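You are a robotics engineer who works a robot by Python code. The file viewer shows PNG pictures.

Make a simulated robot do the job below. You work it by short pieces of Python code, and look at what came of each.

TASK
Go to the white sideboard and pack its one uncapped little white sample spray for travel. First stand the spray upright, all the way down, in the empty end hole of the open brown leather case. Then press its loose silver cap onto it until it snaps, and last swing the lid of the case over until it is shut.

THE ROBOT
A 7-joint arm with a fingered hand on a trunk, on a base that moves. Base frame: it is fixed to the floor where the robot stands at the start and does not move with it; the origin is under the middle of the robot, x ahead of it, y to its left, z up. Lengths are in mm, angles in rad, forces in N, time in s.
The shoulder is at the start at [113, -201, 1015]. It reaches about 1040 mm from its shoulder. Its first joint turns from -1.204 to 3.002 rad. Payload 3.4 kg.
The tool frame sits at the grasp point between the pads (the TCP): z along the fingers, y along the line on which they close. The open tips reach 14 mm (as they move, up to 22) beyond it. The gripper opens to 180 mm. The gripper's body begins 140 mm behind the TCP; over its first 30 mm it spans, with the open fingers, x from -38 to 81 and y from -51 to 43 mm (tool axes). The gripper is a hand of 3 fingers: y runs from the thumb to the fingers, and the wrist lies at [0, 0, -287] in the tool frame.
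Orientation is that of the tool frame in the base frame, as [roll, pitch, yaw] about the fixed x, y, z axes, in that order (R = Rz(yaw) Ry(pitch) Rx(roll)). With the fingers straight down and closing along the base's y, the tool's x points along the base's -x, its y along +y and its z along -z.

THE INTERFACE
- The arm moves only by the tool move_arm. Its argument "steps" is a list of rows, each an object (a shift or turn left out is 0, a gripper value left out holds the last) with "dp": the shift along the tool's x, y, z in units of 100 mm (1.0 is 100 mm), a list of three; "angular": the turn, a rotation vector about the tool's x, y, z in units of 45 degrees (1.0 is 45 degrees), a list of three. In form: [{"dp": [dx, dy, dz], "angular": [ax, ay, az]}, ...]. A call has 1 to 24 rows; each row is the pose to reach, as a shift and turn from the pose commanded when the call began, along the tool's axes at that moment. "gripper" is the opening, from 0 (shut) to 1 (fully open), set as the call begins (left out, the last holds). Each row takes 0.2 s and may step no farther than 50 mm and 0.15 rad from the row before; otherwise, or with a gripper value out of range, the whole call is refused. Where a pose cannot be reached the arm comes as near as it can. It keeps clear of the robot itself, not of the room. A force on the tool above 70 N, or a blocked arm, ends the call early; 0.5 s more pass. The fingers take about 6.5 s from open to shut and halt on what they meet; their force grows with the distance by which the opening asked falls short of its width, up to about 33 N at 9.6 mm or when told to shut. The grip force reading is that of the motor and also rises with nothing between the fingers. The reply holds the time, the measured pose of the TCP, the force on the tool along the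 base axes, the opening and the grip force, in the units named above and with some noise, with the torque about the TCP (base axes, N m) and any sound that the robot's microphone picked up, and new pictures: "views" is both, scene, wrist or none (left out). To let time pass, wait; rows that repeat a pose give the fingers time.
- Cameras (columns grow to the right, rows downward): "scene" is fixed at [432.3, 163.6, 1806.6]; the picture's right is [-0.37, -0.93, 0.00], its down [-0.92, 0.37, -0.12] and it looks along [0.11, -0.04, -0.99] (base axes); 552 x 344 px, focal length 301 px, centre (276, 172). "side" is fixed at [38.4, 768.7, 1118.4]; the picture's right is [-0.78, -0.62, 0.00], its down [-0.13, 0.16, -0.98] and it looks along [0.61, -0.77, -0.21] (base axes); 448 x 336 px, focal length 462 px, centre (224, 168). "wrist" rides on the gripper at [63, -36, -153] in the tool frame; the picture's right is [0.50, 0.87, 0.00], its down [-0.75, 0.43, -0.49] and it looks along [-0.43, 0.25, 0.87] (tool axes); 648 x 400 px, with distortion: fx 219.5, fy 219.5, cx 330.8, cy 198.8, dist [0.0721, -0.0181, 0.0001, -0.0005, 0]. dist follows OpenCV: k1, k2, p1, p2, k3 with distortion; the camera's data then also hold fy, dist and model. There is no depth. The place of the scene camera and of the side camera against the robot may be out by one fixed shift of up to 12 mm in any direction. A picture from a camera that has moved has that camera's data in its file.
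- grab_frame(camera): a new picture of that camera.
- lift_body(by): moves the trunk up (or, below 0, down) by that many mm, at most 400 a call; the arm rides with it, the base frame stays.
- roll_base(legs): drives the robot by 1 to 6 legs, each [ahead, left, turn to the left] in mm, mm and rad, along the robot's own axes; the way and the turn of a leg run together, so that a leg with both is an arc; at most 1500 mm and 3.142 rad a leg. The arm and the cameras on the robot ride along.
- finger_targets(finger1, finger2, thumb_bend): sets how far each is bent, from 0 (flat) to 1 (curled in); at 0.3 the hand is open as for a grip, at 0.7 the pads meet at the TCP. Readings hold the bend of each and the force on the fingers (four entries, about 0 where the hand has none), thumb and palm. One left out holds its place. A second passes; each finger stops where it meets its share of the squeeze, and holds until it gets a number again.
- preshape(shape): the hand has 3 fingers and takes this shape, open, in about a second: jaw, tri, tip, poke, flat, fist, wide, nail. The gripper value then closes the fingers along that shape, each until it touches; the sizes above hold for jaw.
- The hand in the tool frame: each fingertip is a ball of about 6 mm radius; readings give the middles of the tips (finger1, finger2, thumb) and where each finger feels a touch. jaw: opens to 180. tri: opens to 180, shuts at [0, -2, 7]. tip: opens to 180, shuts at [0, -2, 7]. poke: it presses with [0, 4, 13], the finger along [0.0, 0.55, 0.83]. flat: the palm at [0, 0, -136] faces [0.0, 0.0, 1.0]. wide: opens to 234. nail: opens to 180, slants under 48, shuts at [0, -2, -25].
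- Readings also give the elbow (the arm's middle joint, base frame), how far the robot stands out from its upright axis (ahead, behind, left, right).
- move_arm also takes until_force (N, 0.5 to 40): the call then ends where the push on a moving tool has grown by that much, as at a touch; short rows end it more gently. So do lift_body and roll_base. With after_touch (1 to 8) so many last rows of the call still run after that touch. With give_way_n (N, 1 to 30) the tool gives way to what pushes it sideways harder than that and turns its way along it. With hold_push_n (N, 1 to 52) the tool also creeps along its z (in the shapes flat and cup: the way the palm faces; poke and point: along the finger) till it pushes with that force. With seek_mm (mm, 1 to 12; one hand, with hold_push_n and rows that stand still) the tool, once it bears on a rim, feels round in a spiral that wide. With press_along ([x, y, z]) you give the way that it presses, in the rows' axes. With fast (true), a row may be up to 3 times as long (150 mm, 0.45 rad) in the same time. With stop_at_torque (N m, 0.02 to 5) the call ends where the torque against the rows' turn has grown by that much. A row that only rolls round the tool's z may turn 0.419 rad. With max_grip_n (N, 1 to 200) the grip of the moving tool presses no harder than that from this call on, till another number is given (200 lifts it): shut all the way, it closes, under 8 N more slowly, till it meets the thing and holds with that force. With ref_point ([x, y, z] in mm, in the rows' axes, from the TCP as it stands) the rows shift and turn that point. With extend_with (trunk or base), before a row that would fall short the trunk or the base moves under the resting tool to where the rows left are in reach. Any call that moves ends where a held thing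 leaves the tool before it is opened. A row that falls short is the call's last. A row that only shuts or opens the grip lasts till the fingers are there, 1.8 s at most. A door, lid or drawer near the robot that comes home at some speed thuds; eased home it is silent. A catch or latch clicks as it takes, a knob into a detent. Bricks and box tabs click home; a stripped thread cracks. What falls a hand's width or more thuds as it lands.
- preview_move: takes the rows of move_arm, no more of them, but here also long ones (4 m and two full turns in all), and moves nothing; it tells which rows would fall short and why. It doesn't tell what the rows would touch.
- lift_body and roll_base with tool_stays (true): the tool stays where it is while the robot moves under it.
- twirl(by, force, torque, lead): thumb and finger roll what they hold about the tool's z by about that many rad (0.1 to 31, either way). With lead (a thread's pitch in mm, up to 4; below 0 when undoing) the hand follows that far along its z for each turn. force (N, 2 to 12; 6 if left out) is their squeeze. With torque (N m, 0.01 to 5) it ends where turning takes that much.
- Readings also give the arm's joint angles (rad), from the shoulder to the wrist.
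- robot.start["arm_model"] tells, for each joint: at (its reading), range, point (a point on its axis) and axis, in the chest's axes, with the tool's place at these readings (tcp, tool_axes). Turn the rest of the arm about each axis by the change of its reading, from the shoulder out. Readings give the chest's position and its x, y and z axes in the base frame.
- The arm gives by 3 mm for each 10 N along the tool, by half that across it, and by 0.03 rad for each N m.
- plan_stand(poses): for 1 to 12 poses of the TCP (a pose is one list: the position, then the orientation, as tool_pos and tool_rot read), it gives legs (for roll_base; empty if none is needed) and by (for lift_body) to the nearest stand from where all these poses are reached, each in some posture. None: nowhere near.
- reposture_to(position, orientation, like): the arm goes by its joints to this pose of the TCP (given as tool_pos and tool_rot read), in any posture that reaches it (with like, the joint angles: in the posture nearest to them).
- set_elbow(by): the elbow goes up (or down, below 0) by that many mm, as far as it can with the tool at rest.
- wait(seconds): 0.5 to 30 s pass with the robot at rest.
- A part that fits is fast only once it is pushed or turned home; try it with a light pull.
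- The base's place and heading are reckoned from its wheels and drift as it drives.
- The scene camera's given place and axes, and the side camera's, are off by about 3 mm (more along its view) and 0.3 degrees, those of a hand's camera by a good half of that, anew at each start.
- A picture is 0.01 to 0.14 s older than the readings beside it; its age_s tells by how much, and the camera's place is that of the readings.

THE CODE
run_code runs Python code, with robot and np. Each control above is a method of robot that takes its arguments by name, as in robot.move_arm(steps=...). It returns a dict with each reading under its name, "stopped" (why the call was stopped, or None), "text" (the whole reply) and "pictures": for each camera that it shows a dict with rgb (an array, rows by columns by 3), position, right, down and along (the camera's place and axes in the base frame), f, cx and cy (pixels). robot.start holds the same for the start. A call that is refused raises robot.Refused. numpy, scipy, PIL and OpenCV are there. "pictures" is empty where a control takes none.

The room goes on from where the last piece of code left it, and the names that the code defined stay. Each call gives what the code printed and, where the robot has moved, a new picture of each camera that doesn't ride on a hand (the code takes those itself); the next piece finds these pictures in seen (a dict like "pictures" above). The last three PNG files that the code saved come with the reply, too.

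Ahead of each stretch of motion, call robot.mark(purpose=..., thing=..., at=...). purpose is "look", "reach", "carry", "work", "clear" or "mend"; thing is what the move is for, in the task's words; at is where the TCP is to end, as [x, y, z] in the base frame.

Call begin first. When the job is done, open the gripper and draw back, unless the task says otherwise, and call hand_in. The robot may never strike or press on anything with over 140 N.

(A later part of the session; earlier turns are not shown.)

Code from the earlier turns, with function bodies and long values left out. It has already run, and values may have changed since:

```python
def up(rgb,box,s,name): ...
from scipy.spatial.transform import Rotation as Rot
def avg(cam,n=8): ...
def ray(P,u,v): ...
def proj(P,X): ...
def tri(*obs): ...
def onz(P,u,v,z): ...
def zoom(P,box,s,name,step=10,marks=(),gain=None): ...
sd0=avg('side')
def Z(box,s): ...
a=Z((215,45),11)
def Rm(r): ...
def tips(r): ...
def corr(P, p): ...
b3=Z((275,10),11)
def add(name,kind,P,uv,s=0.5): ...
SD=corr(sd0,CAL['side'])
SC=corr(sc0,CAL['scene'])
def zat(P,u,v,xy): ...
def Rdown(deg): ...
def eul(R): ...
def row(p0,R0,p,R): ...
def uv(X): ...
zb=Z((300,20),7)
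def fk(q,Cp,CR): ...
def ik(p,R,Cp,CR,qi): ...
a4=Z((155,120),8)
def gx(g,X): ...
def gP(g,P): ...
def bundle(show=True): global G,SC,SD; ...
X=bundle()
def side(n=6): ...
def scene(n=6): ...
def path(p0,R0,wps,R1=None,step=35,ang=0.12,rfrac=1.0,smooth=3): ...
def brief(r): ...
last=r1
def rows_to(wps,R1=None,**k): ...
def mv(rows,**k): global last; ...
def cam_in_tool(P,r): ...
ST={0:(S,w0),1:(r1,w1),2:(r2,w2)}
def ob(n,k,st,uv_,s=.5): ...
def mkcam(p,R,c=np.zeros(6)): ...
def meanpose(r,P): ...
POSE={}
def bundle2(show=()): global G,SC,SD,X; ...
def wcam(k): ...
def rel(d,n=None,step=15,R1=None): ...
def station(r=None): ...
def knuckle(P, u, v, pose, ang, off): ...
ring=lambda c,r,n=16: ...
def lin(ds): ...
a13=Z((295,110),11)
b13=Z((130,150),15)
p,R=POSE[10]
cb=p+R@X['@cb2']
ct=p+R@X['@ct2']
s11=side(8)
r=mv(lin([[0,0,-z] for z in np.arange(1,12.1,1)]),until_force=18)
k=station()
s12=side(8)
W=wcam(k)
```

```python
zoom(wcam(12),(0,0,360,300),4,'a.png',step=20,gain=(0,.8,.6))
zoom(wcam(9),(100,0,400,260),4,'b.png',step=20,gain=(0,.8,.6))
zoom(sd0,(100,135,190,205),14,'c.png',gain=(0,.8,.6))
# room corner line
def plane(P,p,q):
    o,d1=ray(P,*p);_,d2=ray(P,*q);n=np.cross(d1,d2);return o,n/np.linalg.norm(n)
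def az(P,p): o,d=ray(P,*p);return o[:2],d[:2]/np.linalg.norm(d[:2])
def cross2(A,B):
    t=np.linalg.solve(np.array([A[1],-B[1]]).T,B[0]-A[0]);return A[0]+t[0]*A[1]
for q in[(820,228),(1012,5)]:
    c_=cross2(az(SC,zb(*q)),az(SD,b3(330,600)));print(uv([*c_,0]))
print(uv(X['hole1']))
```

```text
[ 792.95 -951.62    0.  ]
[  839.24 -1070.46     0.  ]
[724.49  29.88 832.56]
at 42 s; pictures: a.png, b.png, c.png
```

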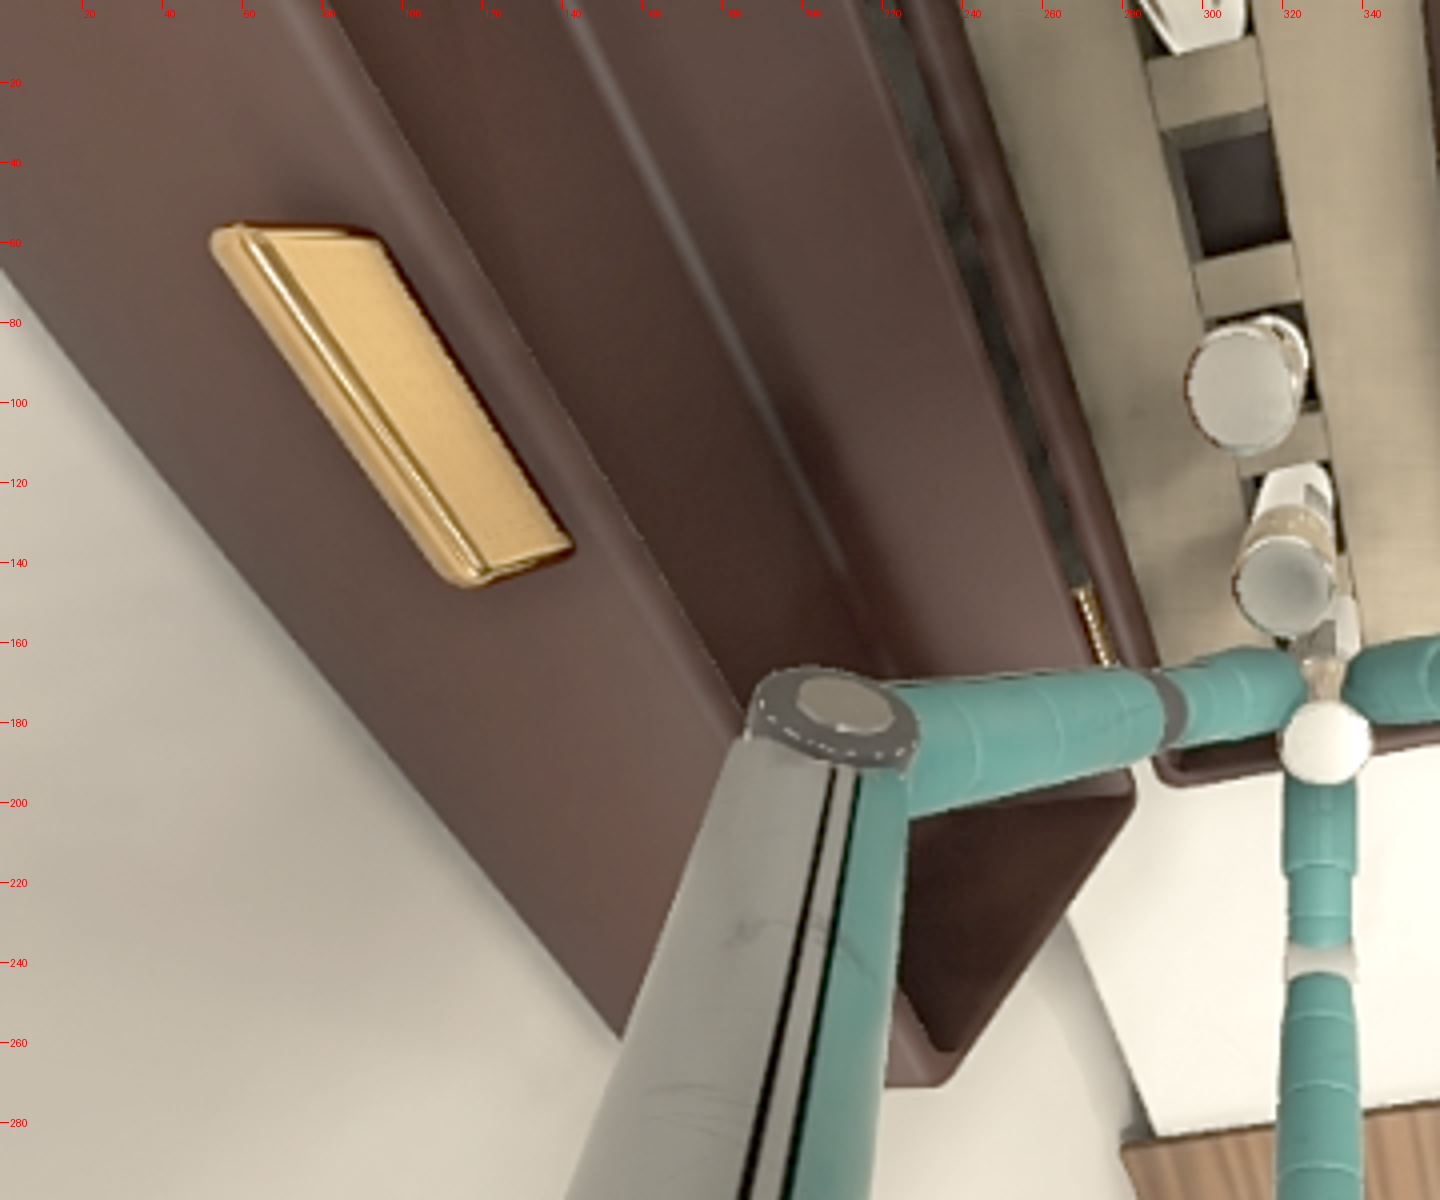

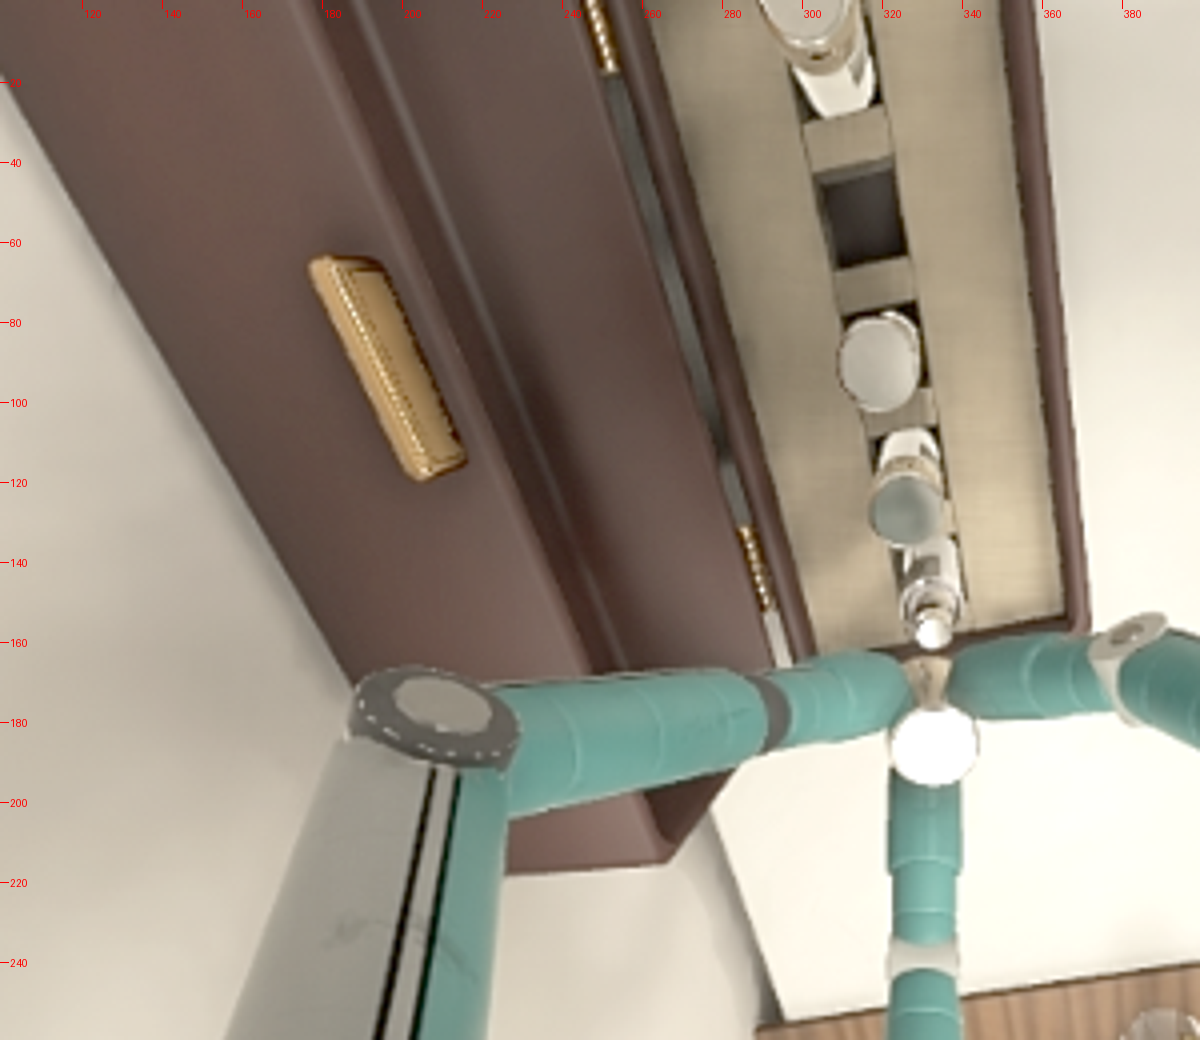

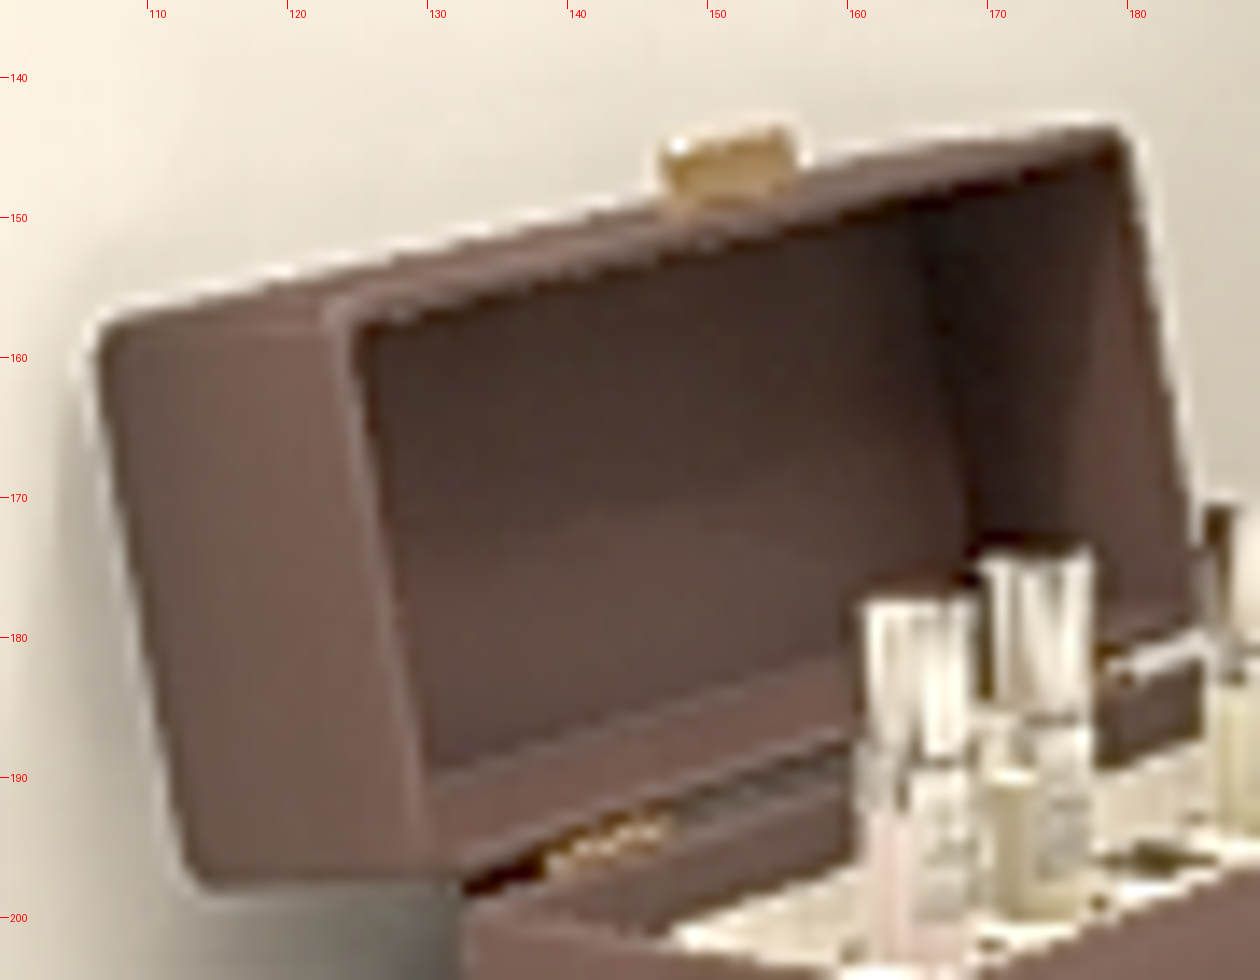

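```python
a14=Z((0,0),4);b14=Z((100,0),4);c14=Z((100,135),14);d4=Z((130,40),6)
ob('cap2','wrist',12,a14(1284,586),.5);ob('cap3','wrist',12,a14(1241,390),.6);ob('cap3','wrist',9,b14(877,363),.6)
ob('tabTL','wrist',12,a14(466,590),1.2);ob('tabTL','wrist',9,b14(418,481),.8);ob('tabTL','wrist',4,d4(498,467),.8);ob('tabTL','side',None,c14(668,142),.6)
ob('tabTR','wrist',12,a14(218,226),1.5);ob('tabTR','wrist',9,b14(316,256),1);ob('tabTR','wrist',4,d4(366,168),1);ob('tabTR','side',None,c14(785,127),.6)
ob('tabBL','wrist',12,a14(578,548),1.2);ob('tabBL','wrist',9,b14(470,461),.8);ob('tabBL','wrist',4,d4(565,440),.8);ob('tabBL','side',None,c14(688,215),.8)
ob('hingeR','wrist',12,a14(1080,588),.8);ob('hingeR','wrist',9,b14(745,526),.6);ob('hingeR','wrist',4,d4(942,532),.6);ob('hingeR','side',None,c14(665,824),.6);ob('hingeR','wrist',1,a4(594,640),.6);ob('hingeR','scene',None,a(428,650),.6)
ob('lid rimL','wrist',12,a14(943,1088),1);ob('lid rimL','wrist',9,b14(670,863),.8);ob('lid rimL','wrist',4,d4(842,1006),.8)
bundle2()
H=X['hole1'].copy();H0=np.array([H[0],H[1],0])
d=X['cap2']-X['cap6']+X['FL bottom']-X['FR bottom'];th=np.arctan2(-d[0],d[1]);print(np.degrees(th))
U=np.array([np.cos(th),np.sin(th),0]);V=np.array([-np.sin(th),np.cos(th),0])
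for n in ['tabTL','tabTR','tabBL','hingeR','lid rimL','lid rimR','lid topL','lid topR','FL top','FR top','BL top','FL bottom','tray BR']: print(n,uv(X[n]-H0))
# long edges as lines along V: intersect viewing planes in the u-z section
def sect(P,p): o,d=ray(P,*p);return np.array([(o-H0)@U,o[2]]),np.array([d@U,d[2]])
print('rim edge',cross2(sect(wcam(12),a14(520,400)),sect(SD,c14(700,222))))
print('top edge',cross2(sect(wcam(12),a14(300,640)),sect(SD,c14(500,238))))
```

```text
wrist [ 0.35 -0.19  2.22] [-0.16  0.01  0.08]
station 11 [714.94 119.24 889.3 ] tilt [0.0004, -0.0055]
station 12 [714.42 119.39 881.08] tilt [0.0025, -0.0057]
rms 0.39030331667295304 [(('tip1', 'side', 1), [1.9, 0.6])]
7.237701787200298
tabTL [ 70.47 -59.41 946.39]
tabTR [ 70.41 -88.93 945.48]
tabBL [ 66.9  -60.15 935.64]
hingeR [ 46.2  -26.35 846.98]
lid rimL [ 62.93  24.53 934.22]
lid rimR [  61.83 -171.9   934.77]
lid topL [112.43  23.88 927.25]
lid topR [ 112.1  -171.64  926.92]
FL top [-42.66  24.25 845.91]
FR top [ -42.83 -172.75  844.  ]
BL top [ 42.4   24.18 846.29]
FL bottom [-43.02  24.24 802.03]
tray BR [116.49 190.65 804.48]
rim edge [ 64.45 934.6 ]
top edge [112.3 926.7]
at 42 s; pictures: none, as the robot has not moved
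```

```python
Zv=np.array([0,0,1.]);HG=H0+46.2*U-74.2*V+846.7*Zv
def ab(phi):
    f=np.radians(phi);return -np.cos(f)*U+np.sin(f)*Zv,np.sin(f)*U+np.cos(f)*Zv
YL=np.degrees(th)+30
def Rl(t): return Rot.from_rotvec(-V*np.radians(t)).as_matrix()@Rdown(YL)
E1=np.array([np.cos(np.pi/6),np.sin(np.pi/6),0]);REAR=-9.2*E1+[0,0,6.8]
def lidpose(phi,a_,b_,tilt):
    A,B=ab(phi);R=Rl(tilt);return HG+a_*A+b_*B-R@REAR,R
def fingerpts(p,R):
    prof=np.array([[18.5,6.8,6],[28,-4,7.5],[43.5,-23.5,8],[59,-72.5,9.5],[30,-140,14],[0,-150,48]]);out=[]
    for ang in(30,150,270):
        e=np.array([np.cos(np.radians(ang)),np.sin(np.radians(ang)),0])
        for i in range(len(prof)-1):
            for t in np.linspace(0,1,6):
                q=prof[i]*(1-t)+prof[i+1]*t;out.append((p+R@(e*q[0]+[0,0,q[1]]),q[2]))
    return out
def boxd(q,lo,hi): return np.linalg.norm(np.maximum(0,np.maximum(np.array(lo)-q,q-np.array(hi))))
def clear(p,R,phi):
    A,B=ab(phi);m=[1e3]*4
    for Q,rr in fingerpts(p,R):
        q=np.array([(Q-HG)@A,(Q-HG)@B,(Q-HG)@V]);w=uv(Q-H0)
        m[0]=min(m[0],boxd(q,[4,1,-98],[90,51,98])-rr);m[1]=min(m[1],boxd(q,[90,4.8,-15],[102,8.8,15])-rr)
        m[2]=min(m[2],min(np.hypot(max(0,np.hypot(w[0],w[1]+29.5*i)-8.7),max(0,w[2]-888)) for i in(0,1,2,4,5))-rr);m[3]=min(m[3],120-w[0]-rr)
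    return np.round(m,1)
pS,RS=lidpose(100,98.7,18,10);pH=pS+16*Zv
print(uv(pS-H0),RS[:,2])
p=np.array(last['tool_pos']);R0=Rm(last)
def approach(p,R0):
    pa=path(p,R0,[p+[0,0,45],p+[0,0,100]+5*U-10*V,pH+25*Zv,pH],None,step=13)
    rv=Rot.from_matrix(R0.T@RS).as_rotvec();n=len(pa);out=[]
    for i,(q,_) in enumerate(pa):
        t=np.clip(((i+1)/n-.2)/.72,0,1);out.append((q,R0@Rot.from_rotvec(rv*(3*t*t-2*t**3)).as_matrix()))
    return out
pa=approach(p,R0)
for q,R in pa+[(pS,RS)]: print(uv(q-H0),clear(q,R,100))
def swing(phi):
    rho=np.interp(phi,[10,35,60,100],[102,102,100,99.7]);return lidpose(phi,np.sqrt(rho**2-14**2),14,np.interp(phi,[10,100],[40,10]))
sw=[swing(f) for f in range(100,9,-10)]
for f,(q,R) in zip(range(100,9,-10),sw): print(f,uv(q-H0),clear(q,R,f),clear(q,R,f-5),clear(q,R,f-10))
print(robot.preview_move(steps=[row(p,R0,q,R) for q,R in pa[1::2]+[(pS,RS)]+sw])['text'])
```

```text
[ 70.82 -74.2  945.87] [ 0.17  0.02 -0.98]
[ -0.34   0.55 885.31] [14.9 25.2  3.2 66.6]
[ -0.34   0.55 891.4 ] [16.4 27.4  3.2 66.6]
[ -0.34   0.55 898.81] [18.2 29.7  4.1 66.6]
[ -0.28   0.43 907.38] [20.4 32.3  9.8 66.5]
[ -0.11   0.09 916.97] [22.9 35.1 18.2 66.6]
[  0.3   -0.74 927.37] [26.4 37.8 27.8 66.9]
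[  0.97  -2.07 938.42] [32.1 40.4 38.4 67.6]
[  1.86  -3.85 949.95] [37.8 44.3 49.4 68.4]
[  3.72  -6.73 961.46] [42.9 49.2 60.5 68.7]
[  8.76 -12.51 970.95] [44.7 49.4 69.4 66.1]
[ 16.01 -20.14 977.35] [43.9 45.8 75.2 61.4]
[ 24.23 -28.47 981.12] [42.1 40.3 78.7 56. ]
[ 32.67 -36.85 983.2 ] [40.2 34.2 80.9 50.3]
[ 40.99 -45.01 984.09] [38.7 30.1 82.9 44.7]
[ 48.96 -52.8  984.45] [38.  27.9 84.2 39.2]
[ 56.42 -60.1  984.11] [37.7 26.6 85.8 34. ]
[ 63.2  -66.74 982.79] [35.4 25.7 87.2 29. ]
[ 68.6  -72.02 979.09] [29.9 22.6 86.6 24.8]
[ 70.8  -74.17 972.56] [23.  16.1 82.3 23.2]
[ 70.82 -74.2  966.48] [17.2 12.  77.2 23.2]
[ 70.82 -74.2  961.87] [13.1  8.1 73.4 23.2]
[ 70.82 -74.2  945.87] [ 2.7  3.3 60.1 23.2]
100 [ 66.89 -74.2  946.58] [ 2.7 -0.7 58.6 27.2] [-0.8  3.  58.6 27.2] [-6.  -4.8 58.6 27.2]
90 [ 49.68 -74.2  949.98] [ 2.8 -0.7 52.2 46.6] [ 0.7  3.7 52.2 46.6] [-2.8 -4.5 52.2 46.6]
80 [ 32.06 -74.2  950.37] [ 2.9 -0.7 46.3 65.8] [ 1.3  3.9 46.3 65.8] [-1.1 -4.5 46.3 65.8]
70 [ 14.55 -74.2  947.7 ] [ 2.9 -0.7 41.4 85.1] [ 1.3  3.8 41.4 85.1] [-1.  -4.9 41.4 85.1]
60 [ -2.32 -74.2  942.05] [  3.   -0.7  36.8 103.6] [  1.4   3.4  36.8 103.6] [ -0.9  -4.9  36.8 103.6]
50 [-18.51 -74.2  934.12] [  3.8  -0.7  35.5 120.3] [  2.2   3.8  35.5 120.3] [ -0.1  -1.2  35.5 120.3]
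40 [-33.26 -74.2  923.4 ] [  4.6  -0.7  30.6 135.6] [  3.    5.3  30.6 135.6] [  0.6   2.5  30.6 135.6]
30 [-45.72 -74.2  909.97] [  5.   -0.7  27.3 148.3] [  3.4   7.2  27.3 148.3] [  1.    5.6  27.3 148.3]
20 [-55.39 -74.2  894.37] [  5.   -0.7  29.8 157.9] [  3.4   8.   29.8 157.9] [  1.    8.3  29.8 157.9]
10 [-62.29 -74.2  877.33] [  5.   -0.7  36.1 164.8] [  3.4   8.   36.1 164.8] [  1.   11.   36.1 164.8]
every row is in reach
fingertips at the last pose, as now bent (base frame): [[657.0, 37.0, 861.0], [669.0, 49.0, 874.0], [672.0, 30.0, 871.0]]
at 42 s; pictures: scene, side
```

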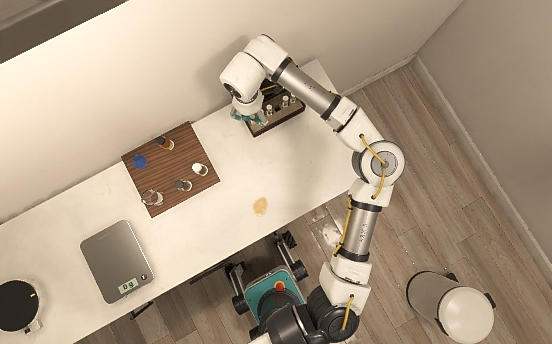

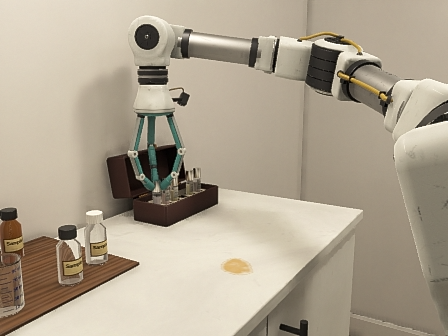

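```python
robot.mark(purpose='clear',thing='silver cap on the spray',at=[715,120,915])
r=mv(lin([[0,0,2],[0,0,3],[0,0,3],[0,0,3]]),gripper=0.14)
assert r['width']>23
robot.mark(purpose='reach',thing='lid of the brown leather case',at=pS.round().tolist())
p=np.array(last['tool_pos']);R0=Rm(last)
r=mv([row(p,R0,q,R) for q,R in approach(p,R0)])
k=station();s13=side(8);W=wcam(k);print(k,meanpose(*ST[k])[0],pH)
zoom(W,(250,40,470,230),6,'a.png',marks=[X[n] for n in('tabTL','tabTR','tabBL','cap2','cap3','cap5','lid rimL')],gain=(0,.9,.7))
zoom(s13,(100,105,225,230),9,'b.png',marks=list(tips(r)))
```

```text
stopped None t 43.3 pos [714.5, 117.7, 879.3] rot [-3.138, -0.009, -2.164] F [0.6, 0.5, -0.2] T [0.0, 0.0, -0.03] w 23.6 ff 0.0 [0.1, 0.0, 0.0, 0.1, 0.0, 0.0] tips [[15.8, 8.6, 7.5], [-16.1, 9.0, 7.0], [0.4, -18.8, 7.9]] q [2.26, 0.806, -1.787, 1.265, -1.354, 1.705, 1.162]
{'mean force': [0.39, -0.11, -0.19], "joints allow a turn about the tool's z of": [1.92, -4.014]}
stopped None t 47.9 pos [793.6, 56.4, 961.1] rot [-3.058, 0.151, -2.488] F [1.0, 0.3, -0.1] T [0.02, 0.0, 0.0] w 23.9 ff 0.0 [0.0, 0.0, 0.0, 0.0, 0.0, 0.1] tips [[15.8, 8.6, 7.5], [-16.1, 9.0, 7.0], [0.4, -18.8, 7.9]] q [2.354, 0.775, -1.782, 0.977, -1.398, 1.682, 1.239]
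{"joints allow a turn about the tool's z of": [1.745, -4.189]}
13 [794.33  56.68 960.82] [794.92  54.61 961.87]
at 48 s; pictures: scene, side, a.png, b.png
```

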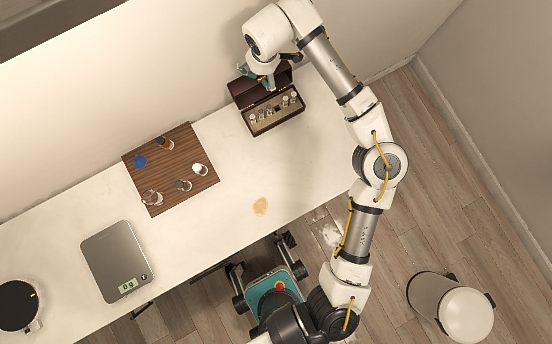

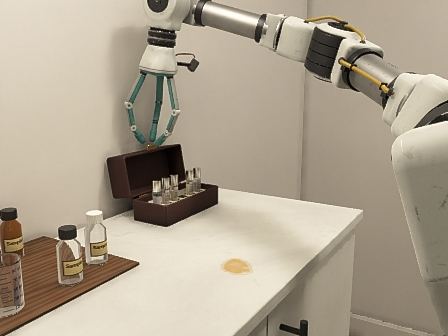

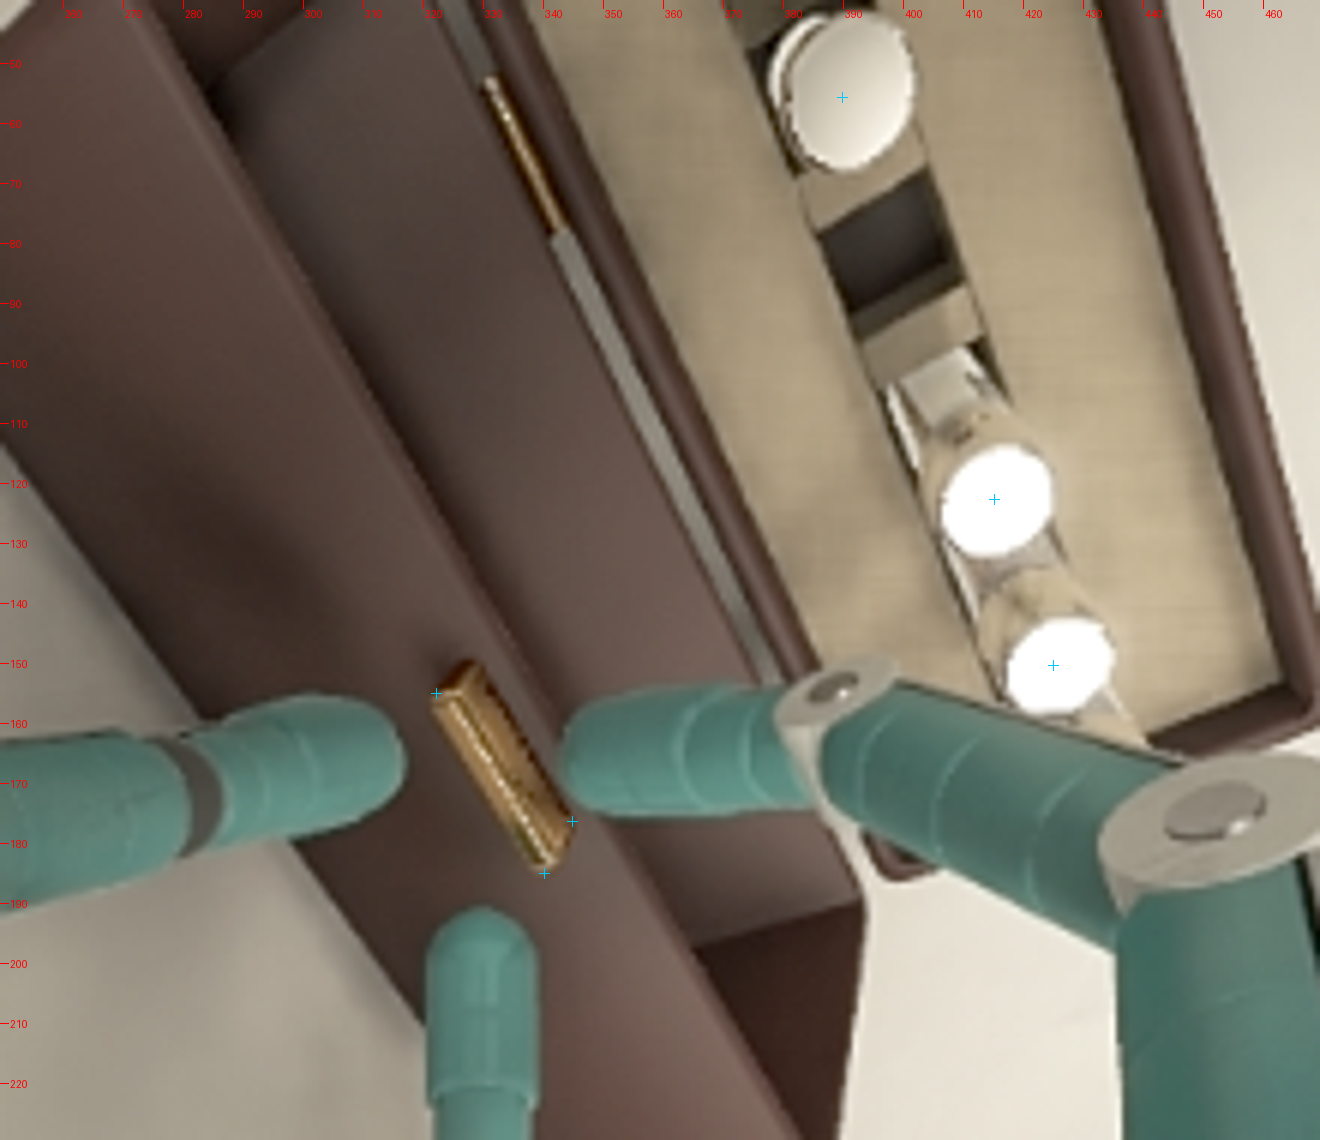

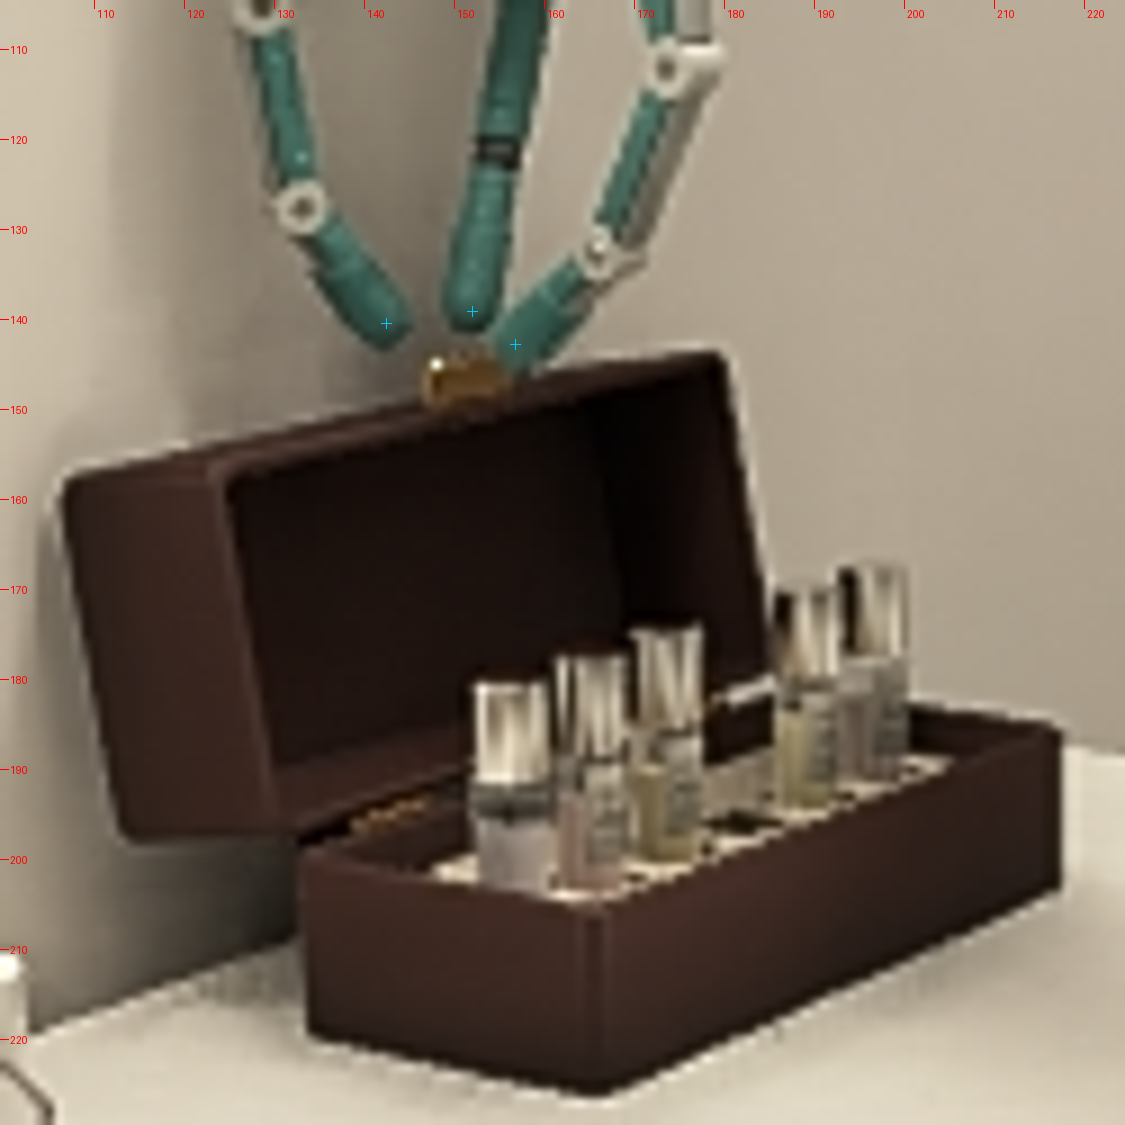

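```python
b15=Z((100,105),9)
print('cap top z',zat(SD,*b15(510,685),H)[2],'neighbour',zat(SD,*b15(591,657),X['cap2'])[2])
p,R0=meanpose(*ST[13])
rows=[row(p,R0,p+(pS-p)*s,RS) for s in(.25,.6,.85,1)]
r=mv(rows,until_force=3)
assert r['stopped'] is None
k=station();p,R0=meanpose(*ST[k]);print(p-pS);p=(p+pS)/2
robot.mark(purpose='work',thing='swing the lid of the case shut',at=swing(10)[0].round().tolist())
r=mv([row(p,RS,*swing(f)) for f in(100,98,95,91.5,88,84.5,81,77.5,74,70)],until_force=6)
k=station();s14=side(8);W=wcam(k);print(k,meanpose(*ST[k])[0]-swing(70)[0])
zoom(W,(250,90,410,240),6,'a.png',gain=(0,.9,.7))
def lidmarks(phi):
    A,B=ab(phi);return [HG+a_*A+b_*B+98*V for a_,b_ in[(90,1.5),(90,51),(4,51)]]
zoom(s14,(100,105,225,230),9,'b.png',marks=lidmarks(70)+[X['FL bottom'],X['FR bottom']])
```

```text
cap top z 886.3346493241626 neighbour 886.9377929953672
stopped None t 49.1 pos [796.2, 54.0, 947.1] rot [-3.054, 0.154, -2.488] F [-0.3, 0.2, -0.3] T [0.02, -0.01, 0.04] w 23.9 ff 0.0 [0.0, 0.0, 0.0, 0.0, 0.0, 0.0] tips [[15.8, 8.6, 7.5], [-16.1, 9.0, 7.0], [0.4, -18.8, 7.9]] q [2.335, 0.791, -1.782, 1.002, -1.407, 1.656, 1.248]
{"joints allow a turn about the tool's z of": [1.745, -4.189]}
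[ 1.2  -0.66  1.39]
stopped None t 52.6 pos [737.0, 45.7, 947.2] rot [-2.961, 0.303, -2.465] F [0.7, 0.5, 0.2] T [0.05, -0.01, 0.01] w 26.7 ff 0.0 [0.1, 0.1, 0.1, 0.0, 0.1, 0.0] tips [[15.8, 8.6, 7.5], [-17.0, 10.2, 6.3], [0.4, -18.8, 6.8]] q [2.395, 1.054, -1.738, 1.466, -1.494, 1.548, 1.449]
{"joints allow a turn about the tool's z of": [1.571, -4.363]}
15 [-1.28 -0.83 -0.84]
at 53 s; pictures: scene, side, a.png, b.png
```

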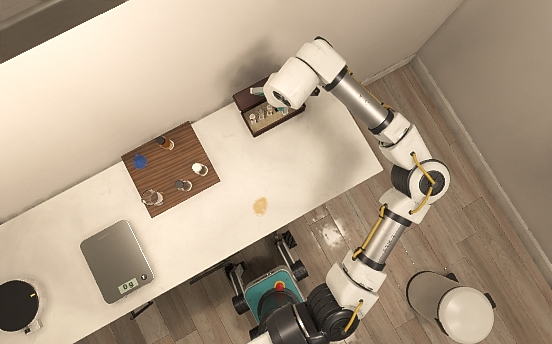

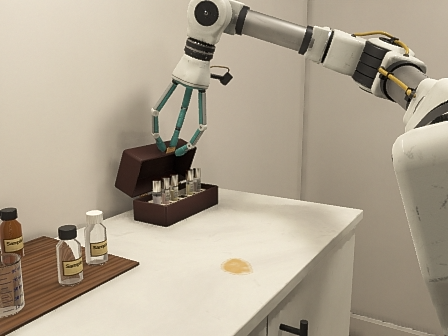

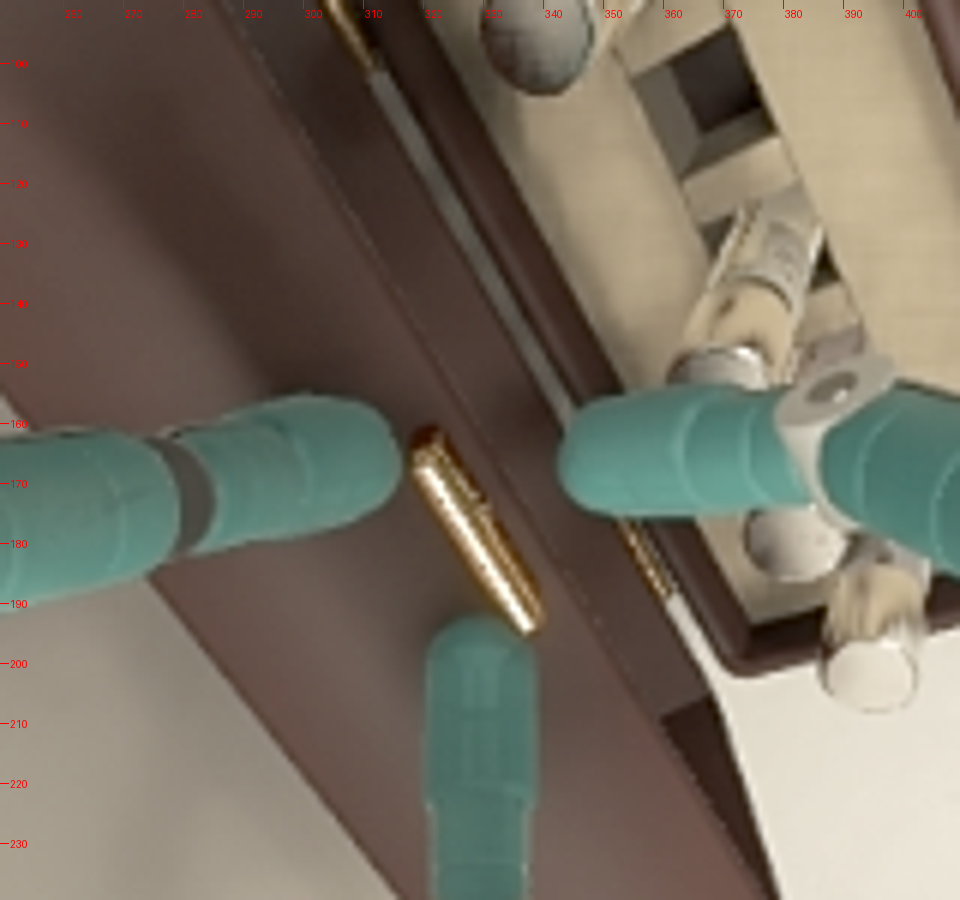

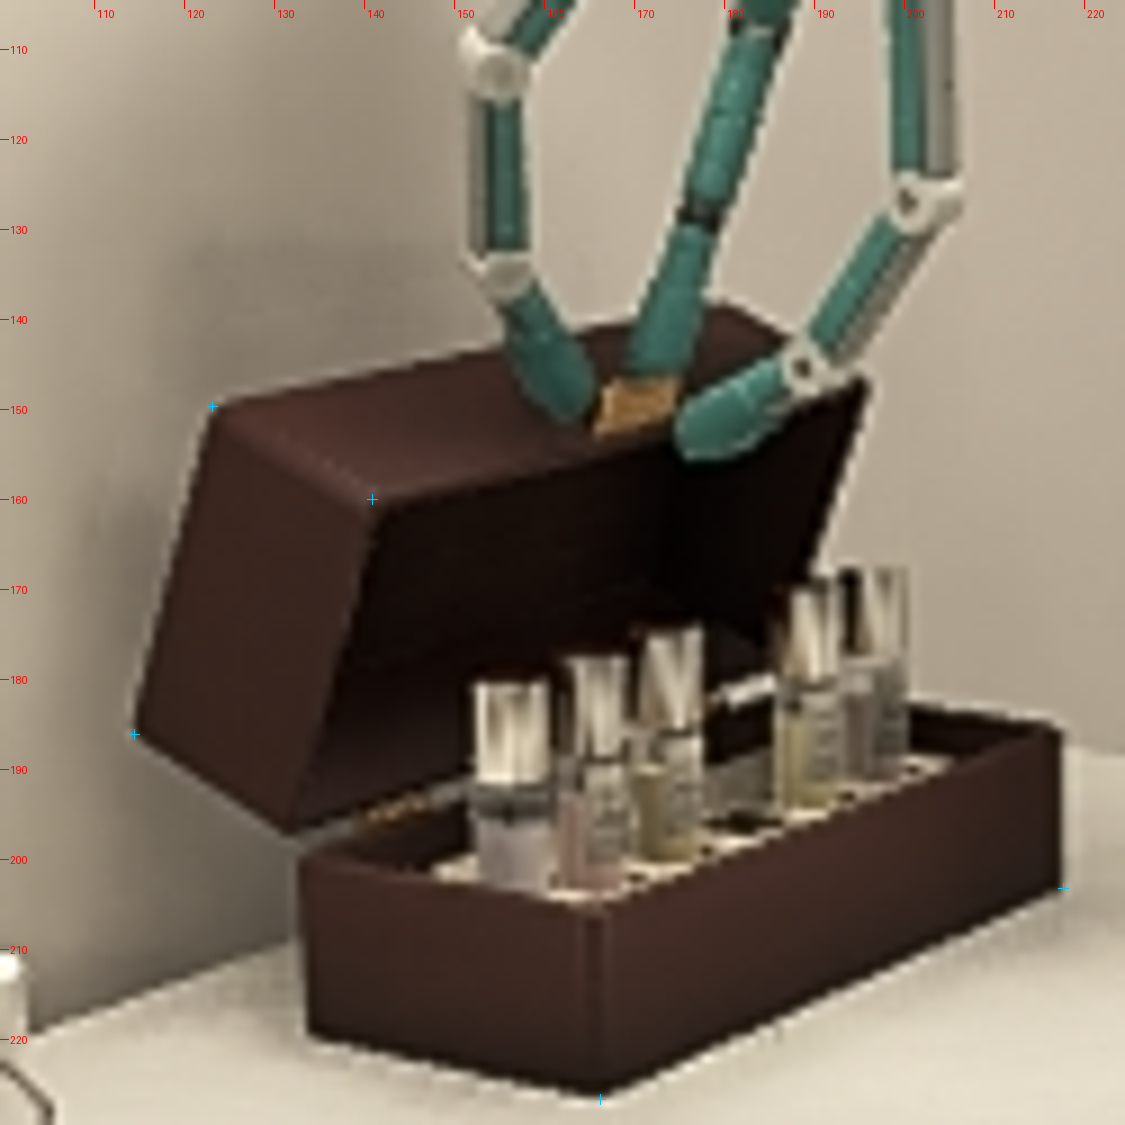

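```python
p,R0=swing(70);p=p+np.array([-.8,-.7,-.5])
phis=np.linspace(70,10,19)[1:]
r=mv([row(p,R0,*swing(f)) for f in phis],until_force=5)
k=station();s15=side(8);W=wcam(k);print(k,meanpose(*ST[k])[0]-swing(10)[0],r['elbow'])
zoom(W,(230,70,430,260),5,'a.png',gain=(0,.9,.7))
zoom(s15,(115,130,245,235),9,'b.png',marks=lidmarks(0)+[X['FL bottom'],X['FR bottom']],gain=(0,.9,.7))
```

```text
stopped None t 57.4 pos [665.2, 36.8, 877.1] rot [-2.744, 0.589, -2.375] F [-1.2, -0.5, 0.1] T [0.0, 0.01, 0.03] w 26.1 ff 0.1 [0.0, 0.1, 0.0, 0.0, 0.6, 0.1] tips [[15.8, 8.6, 7.5], [-15.8, 10.0, 6.6], [0.4, -18.8, 6.8]] q [2.321, 1.468, -1.717, 2.089, -1.812, 1.236, 1.71]
{'touch': [None, None, [-4.3, -21.2, 14.3]], "joints allow a turn about the tool's z of": [1.222, -4.712]}
16 [ 2.53 -0.59 -0.2 ] [244.9, -243.2, 1042.4]
at 57 s; pictures: scene, side, a.png, b.png
```

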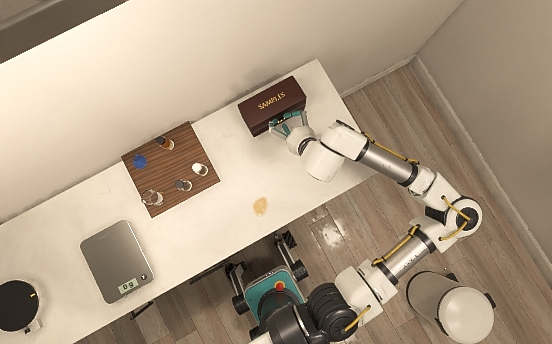

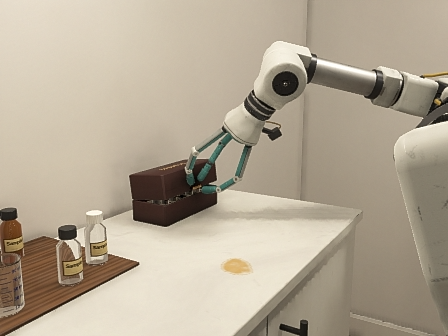

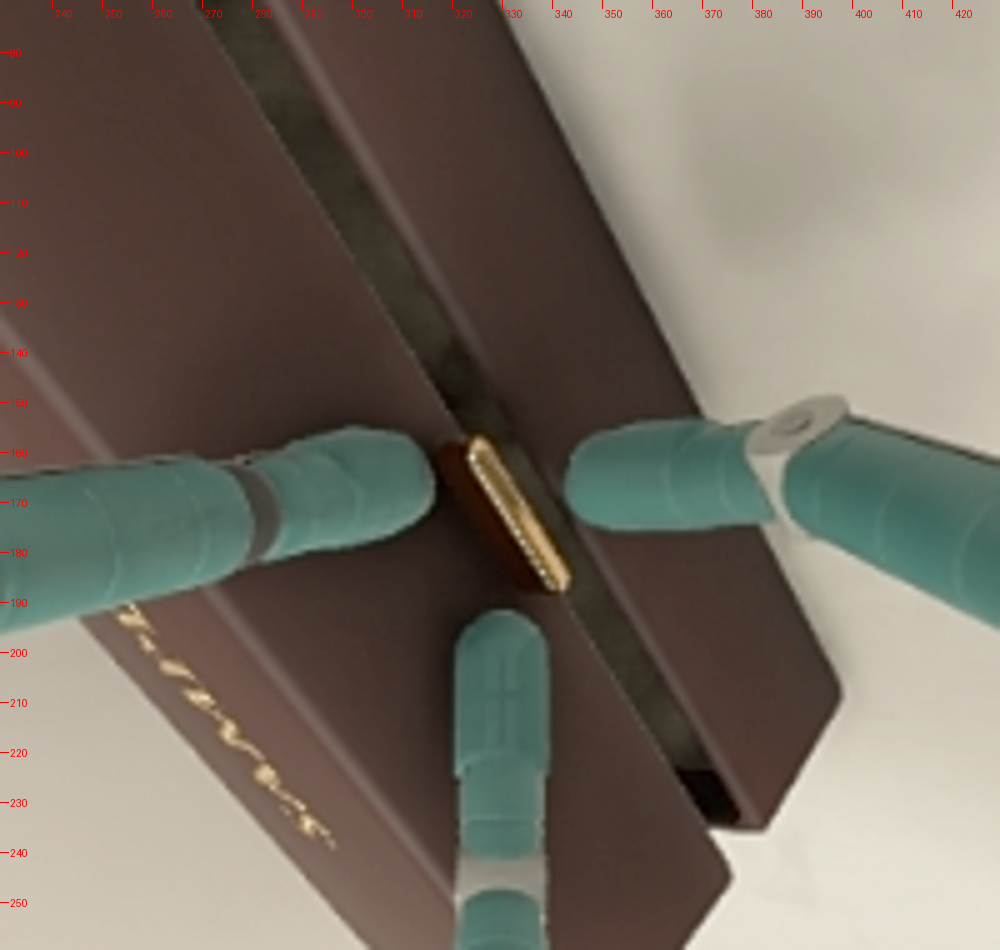

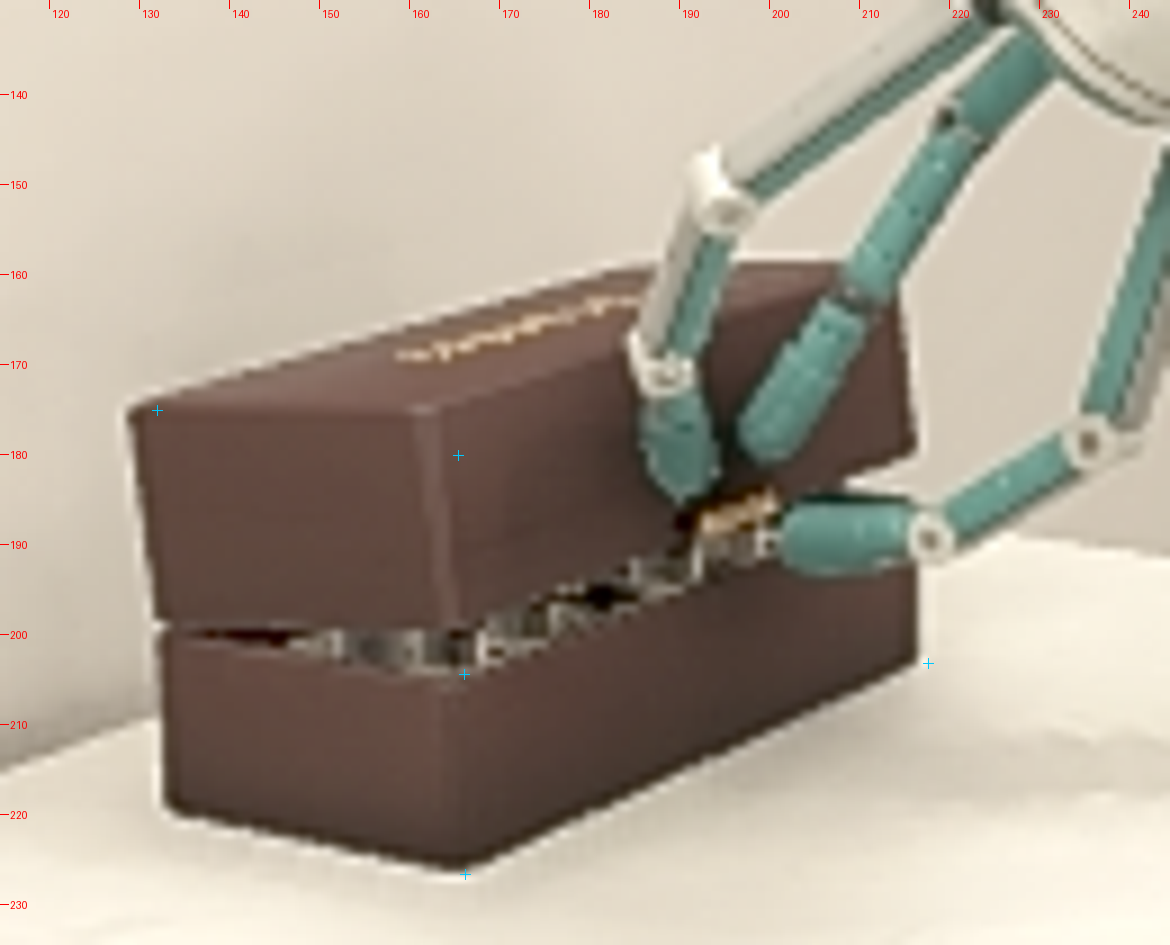

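```python
r=mv(lin([-u*U-z*Zv for u,z in[(1,2.5),(2,5.5),(2.8,8.5),(3.4,11),(3.8,13),(4,14.5)]]),until_force=4)
k=station();s16=side(8);W=wcam(k)
zoom(W,(230,70,430,260),5,'a.png',gain=(0,.9,.7))
zoom(s16,(115,130,245,235),9,'b.png',marks=lidmarks(0)+[X['FL bottom'],X['FR bottom']],gain=(0,.9,.7))
```

```text
stopped None t 59.1 pos [659.1, 37.9, 862.9] rot [-2.744, 0.589, -2.375] F [-0.7, -0.1, -0.3] T [0.03, -0.01, 0.02] w 25.7 ff 0.0 [0.0, 0.0, 0.1, 0.1, 0.0, 0.0] tips [[15.8, 8.6, 7.5], [-15.8, 10.0, 6.6], [0.4, -18.8, 6.8]] q [2.297, 1.487, -1.724, 2.114, -1.836, 1.213, 1.723]
{"joints allow a turn about the tool's z of": [1.222, -4.712], 'heard': 'thud'}
at 59 s; pictures: scene, side, a.png, b.png
```

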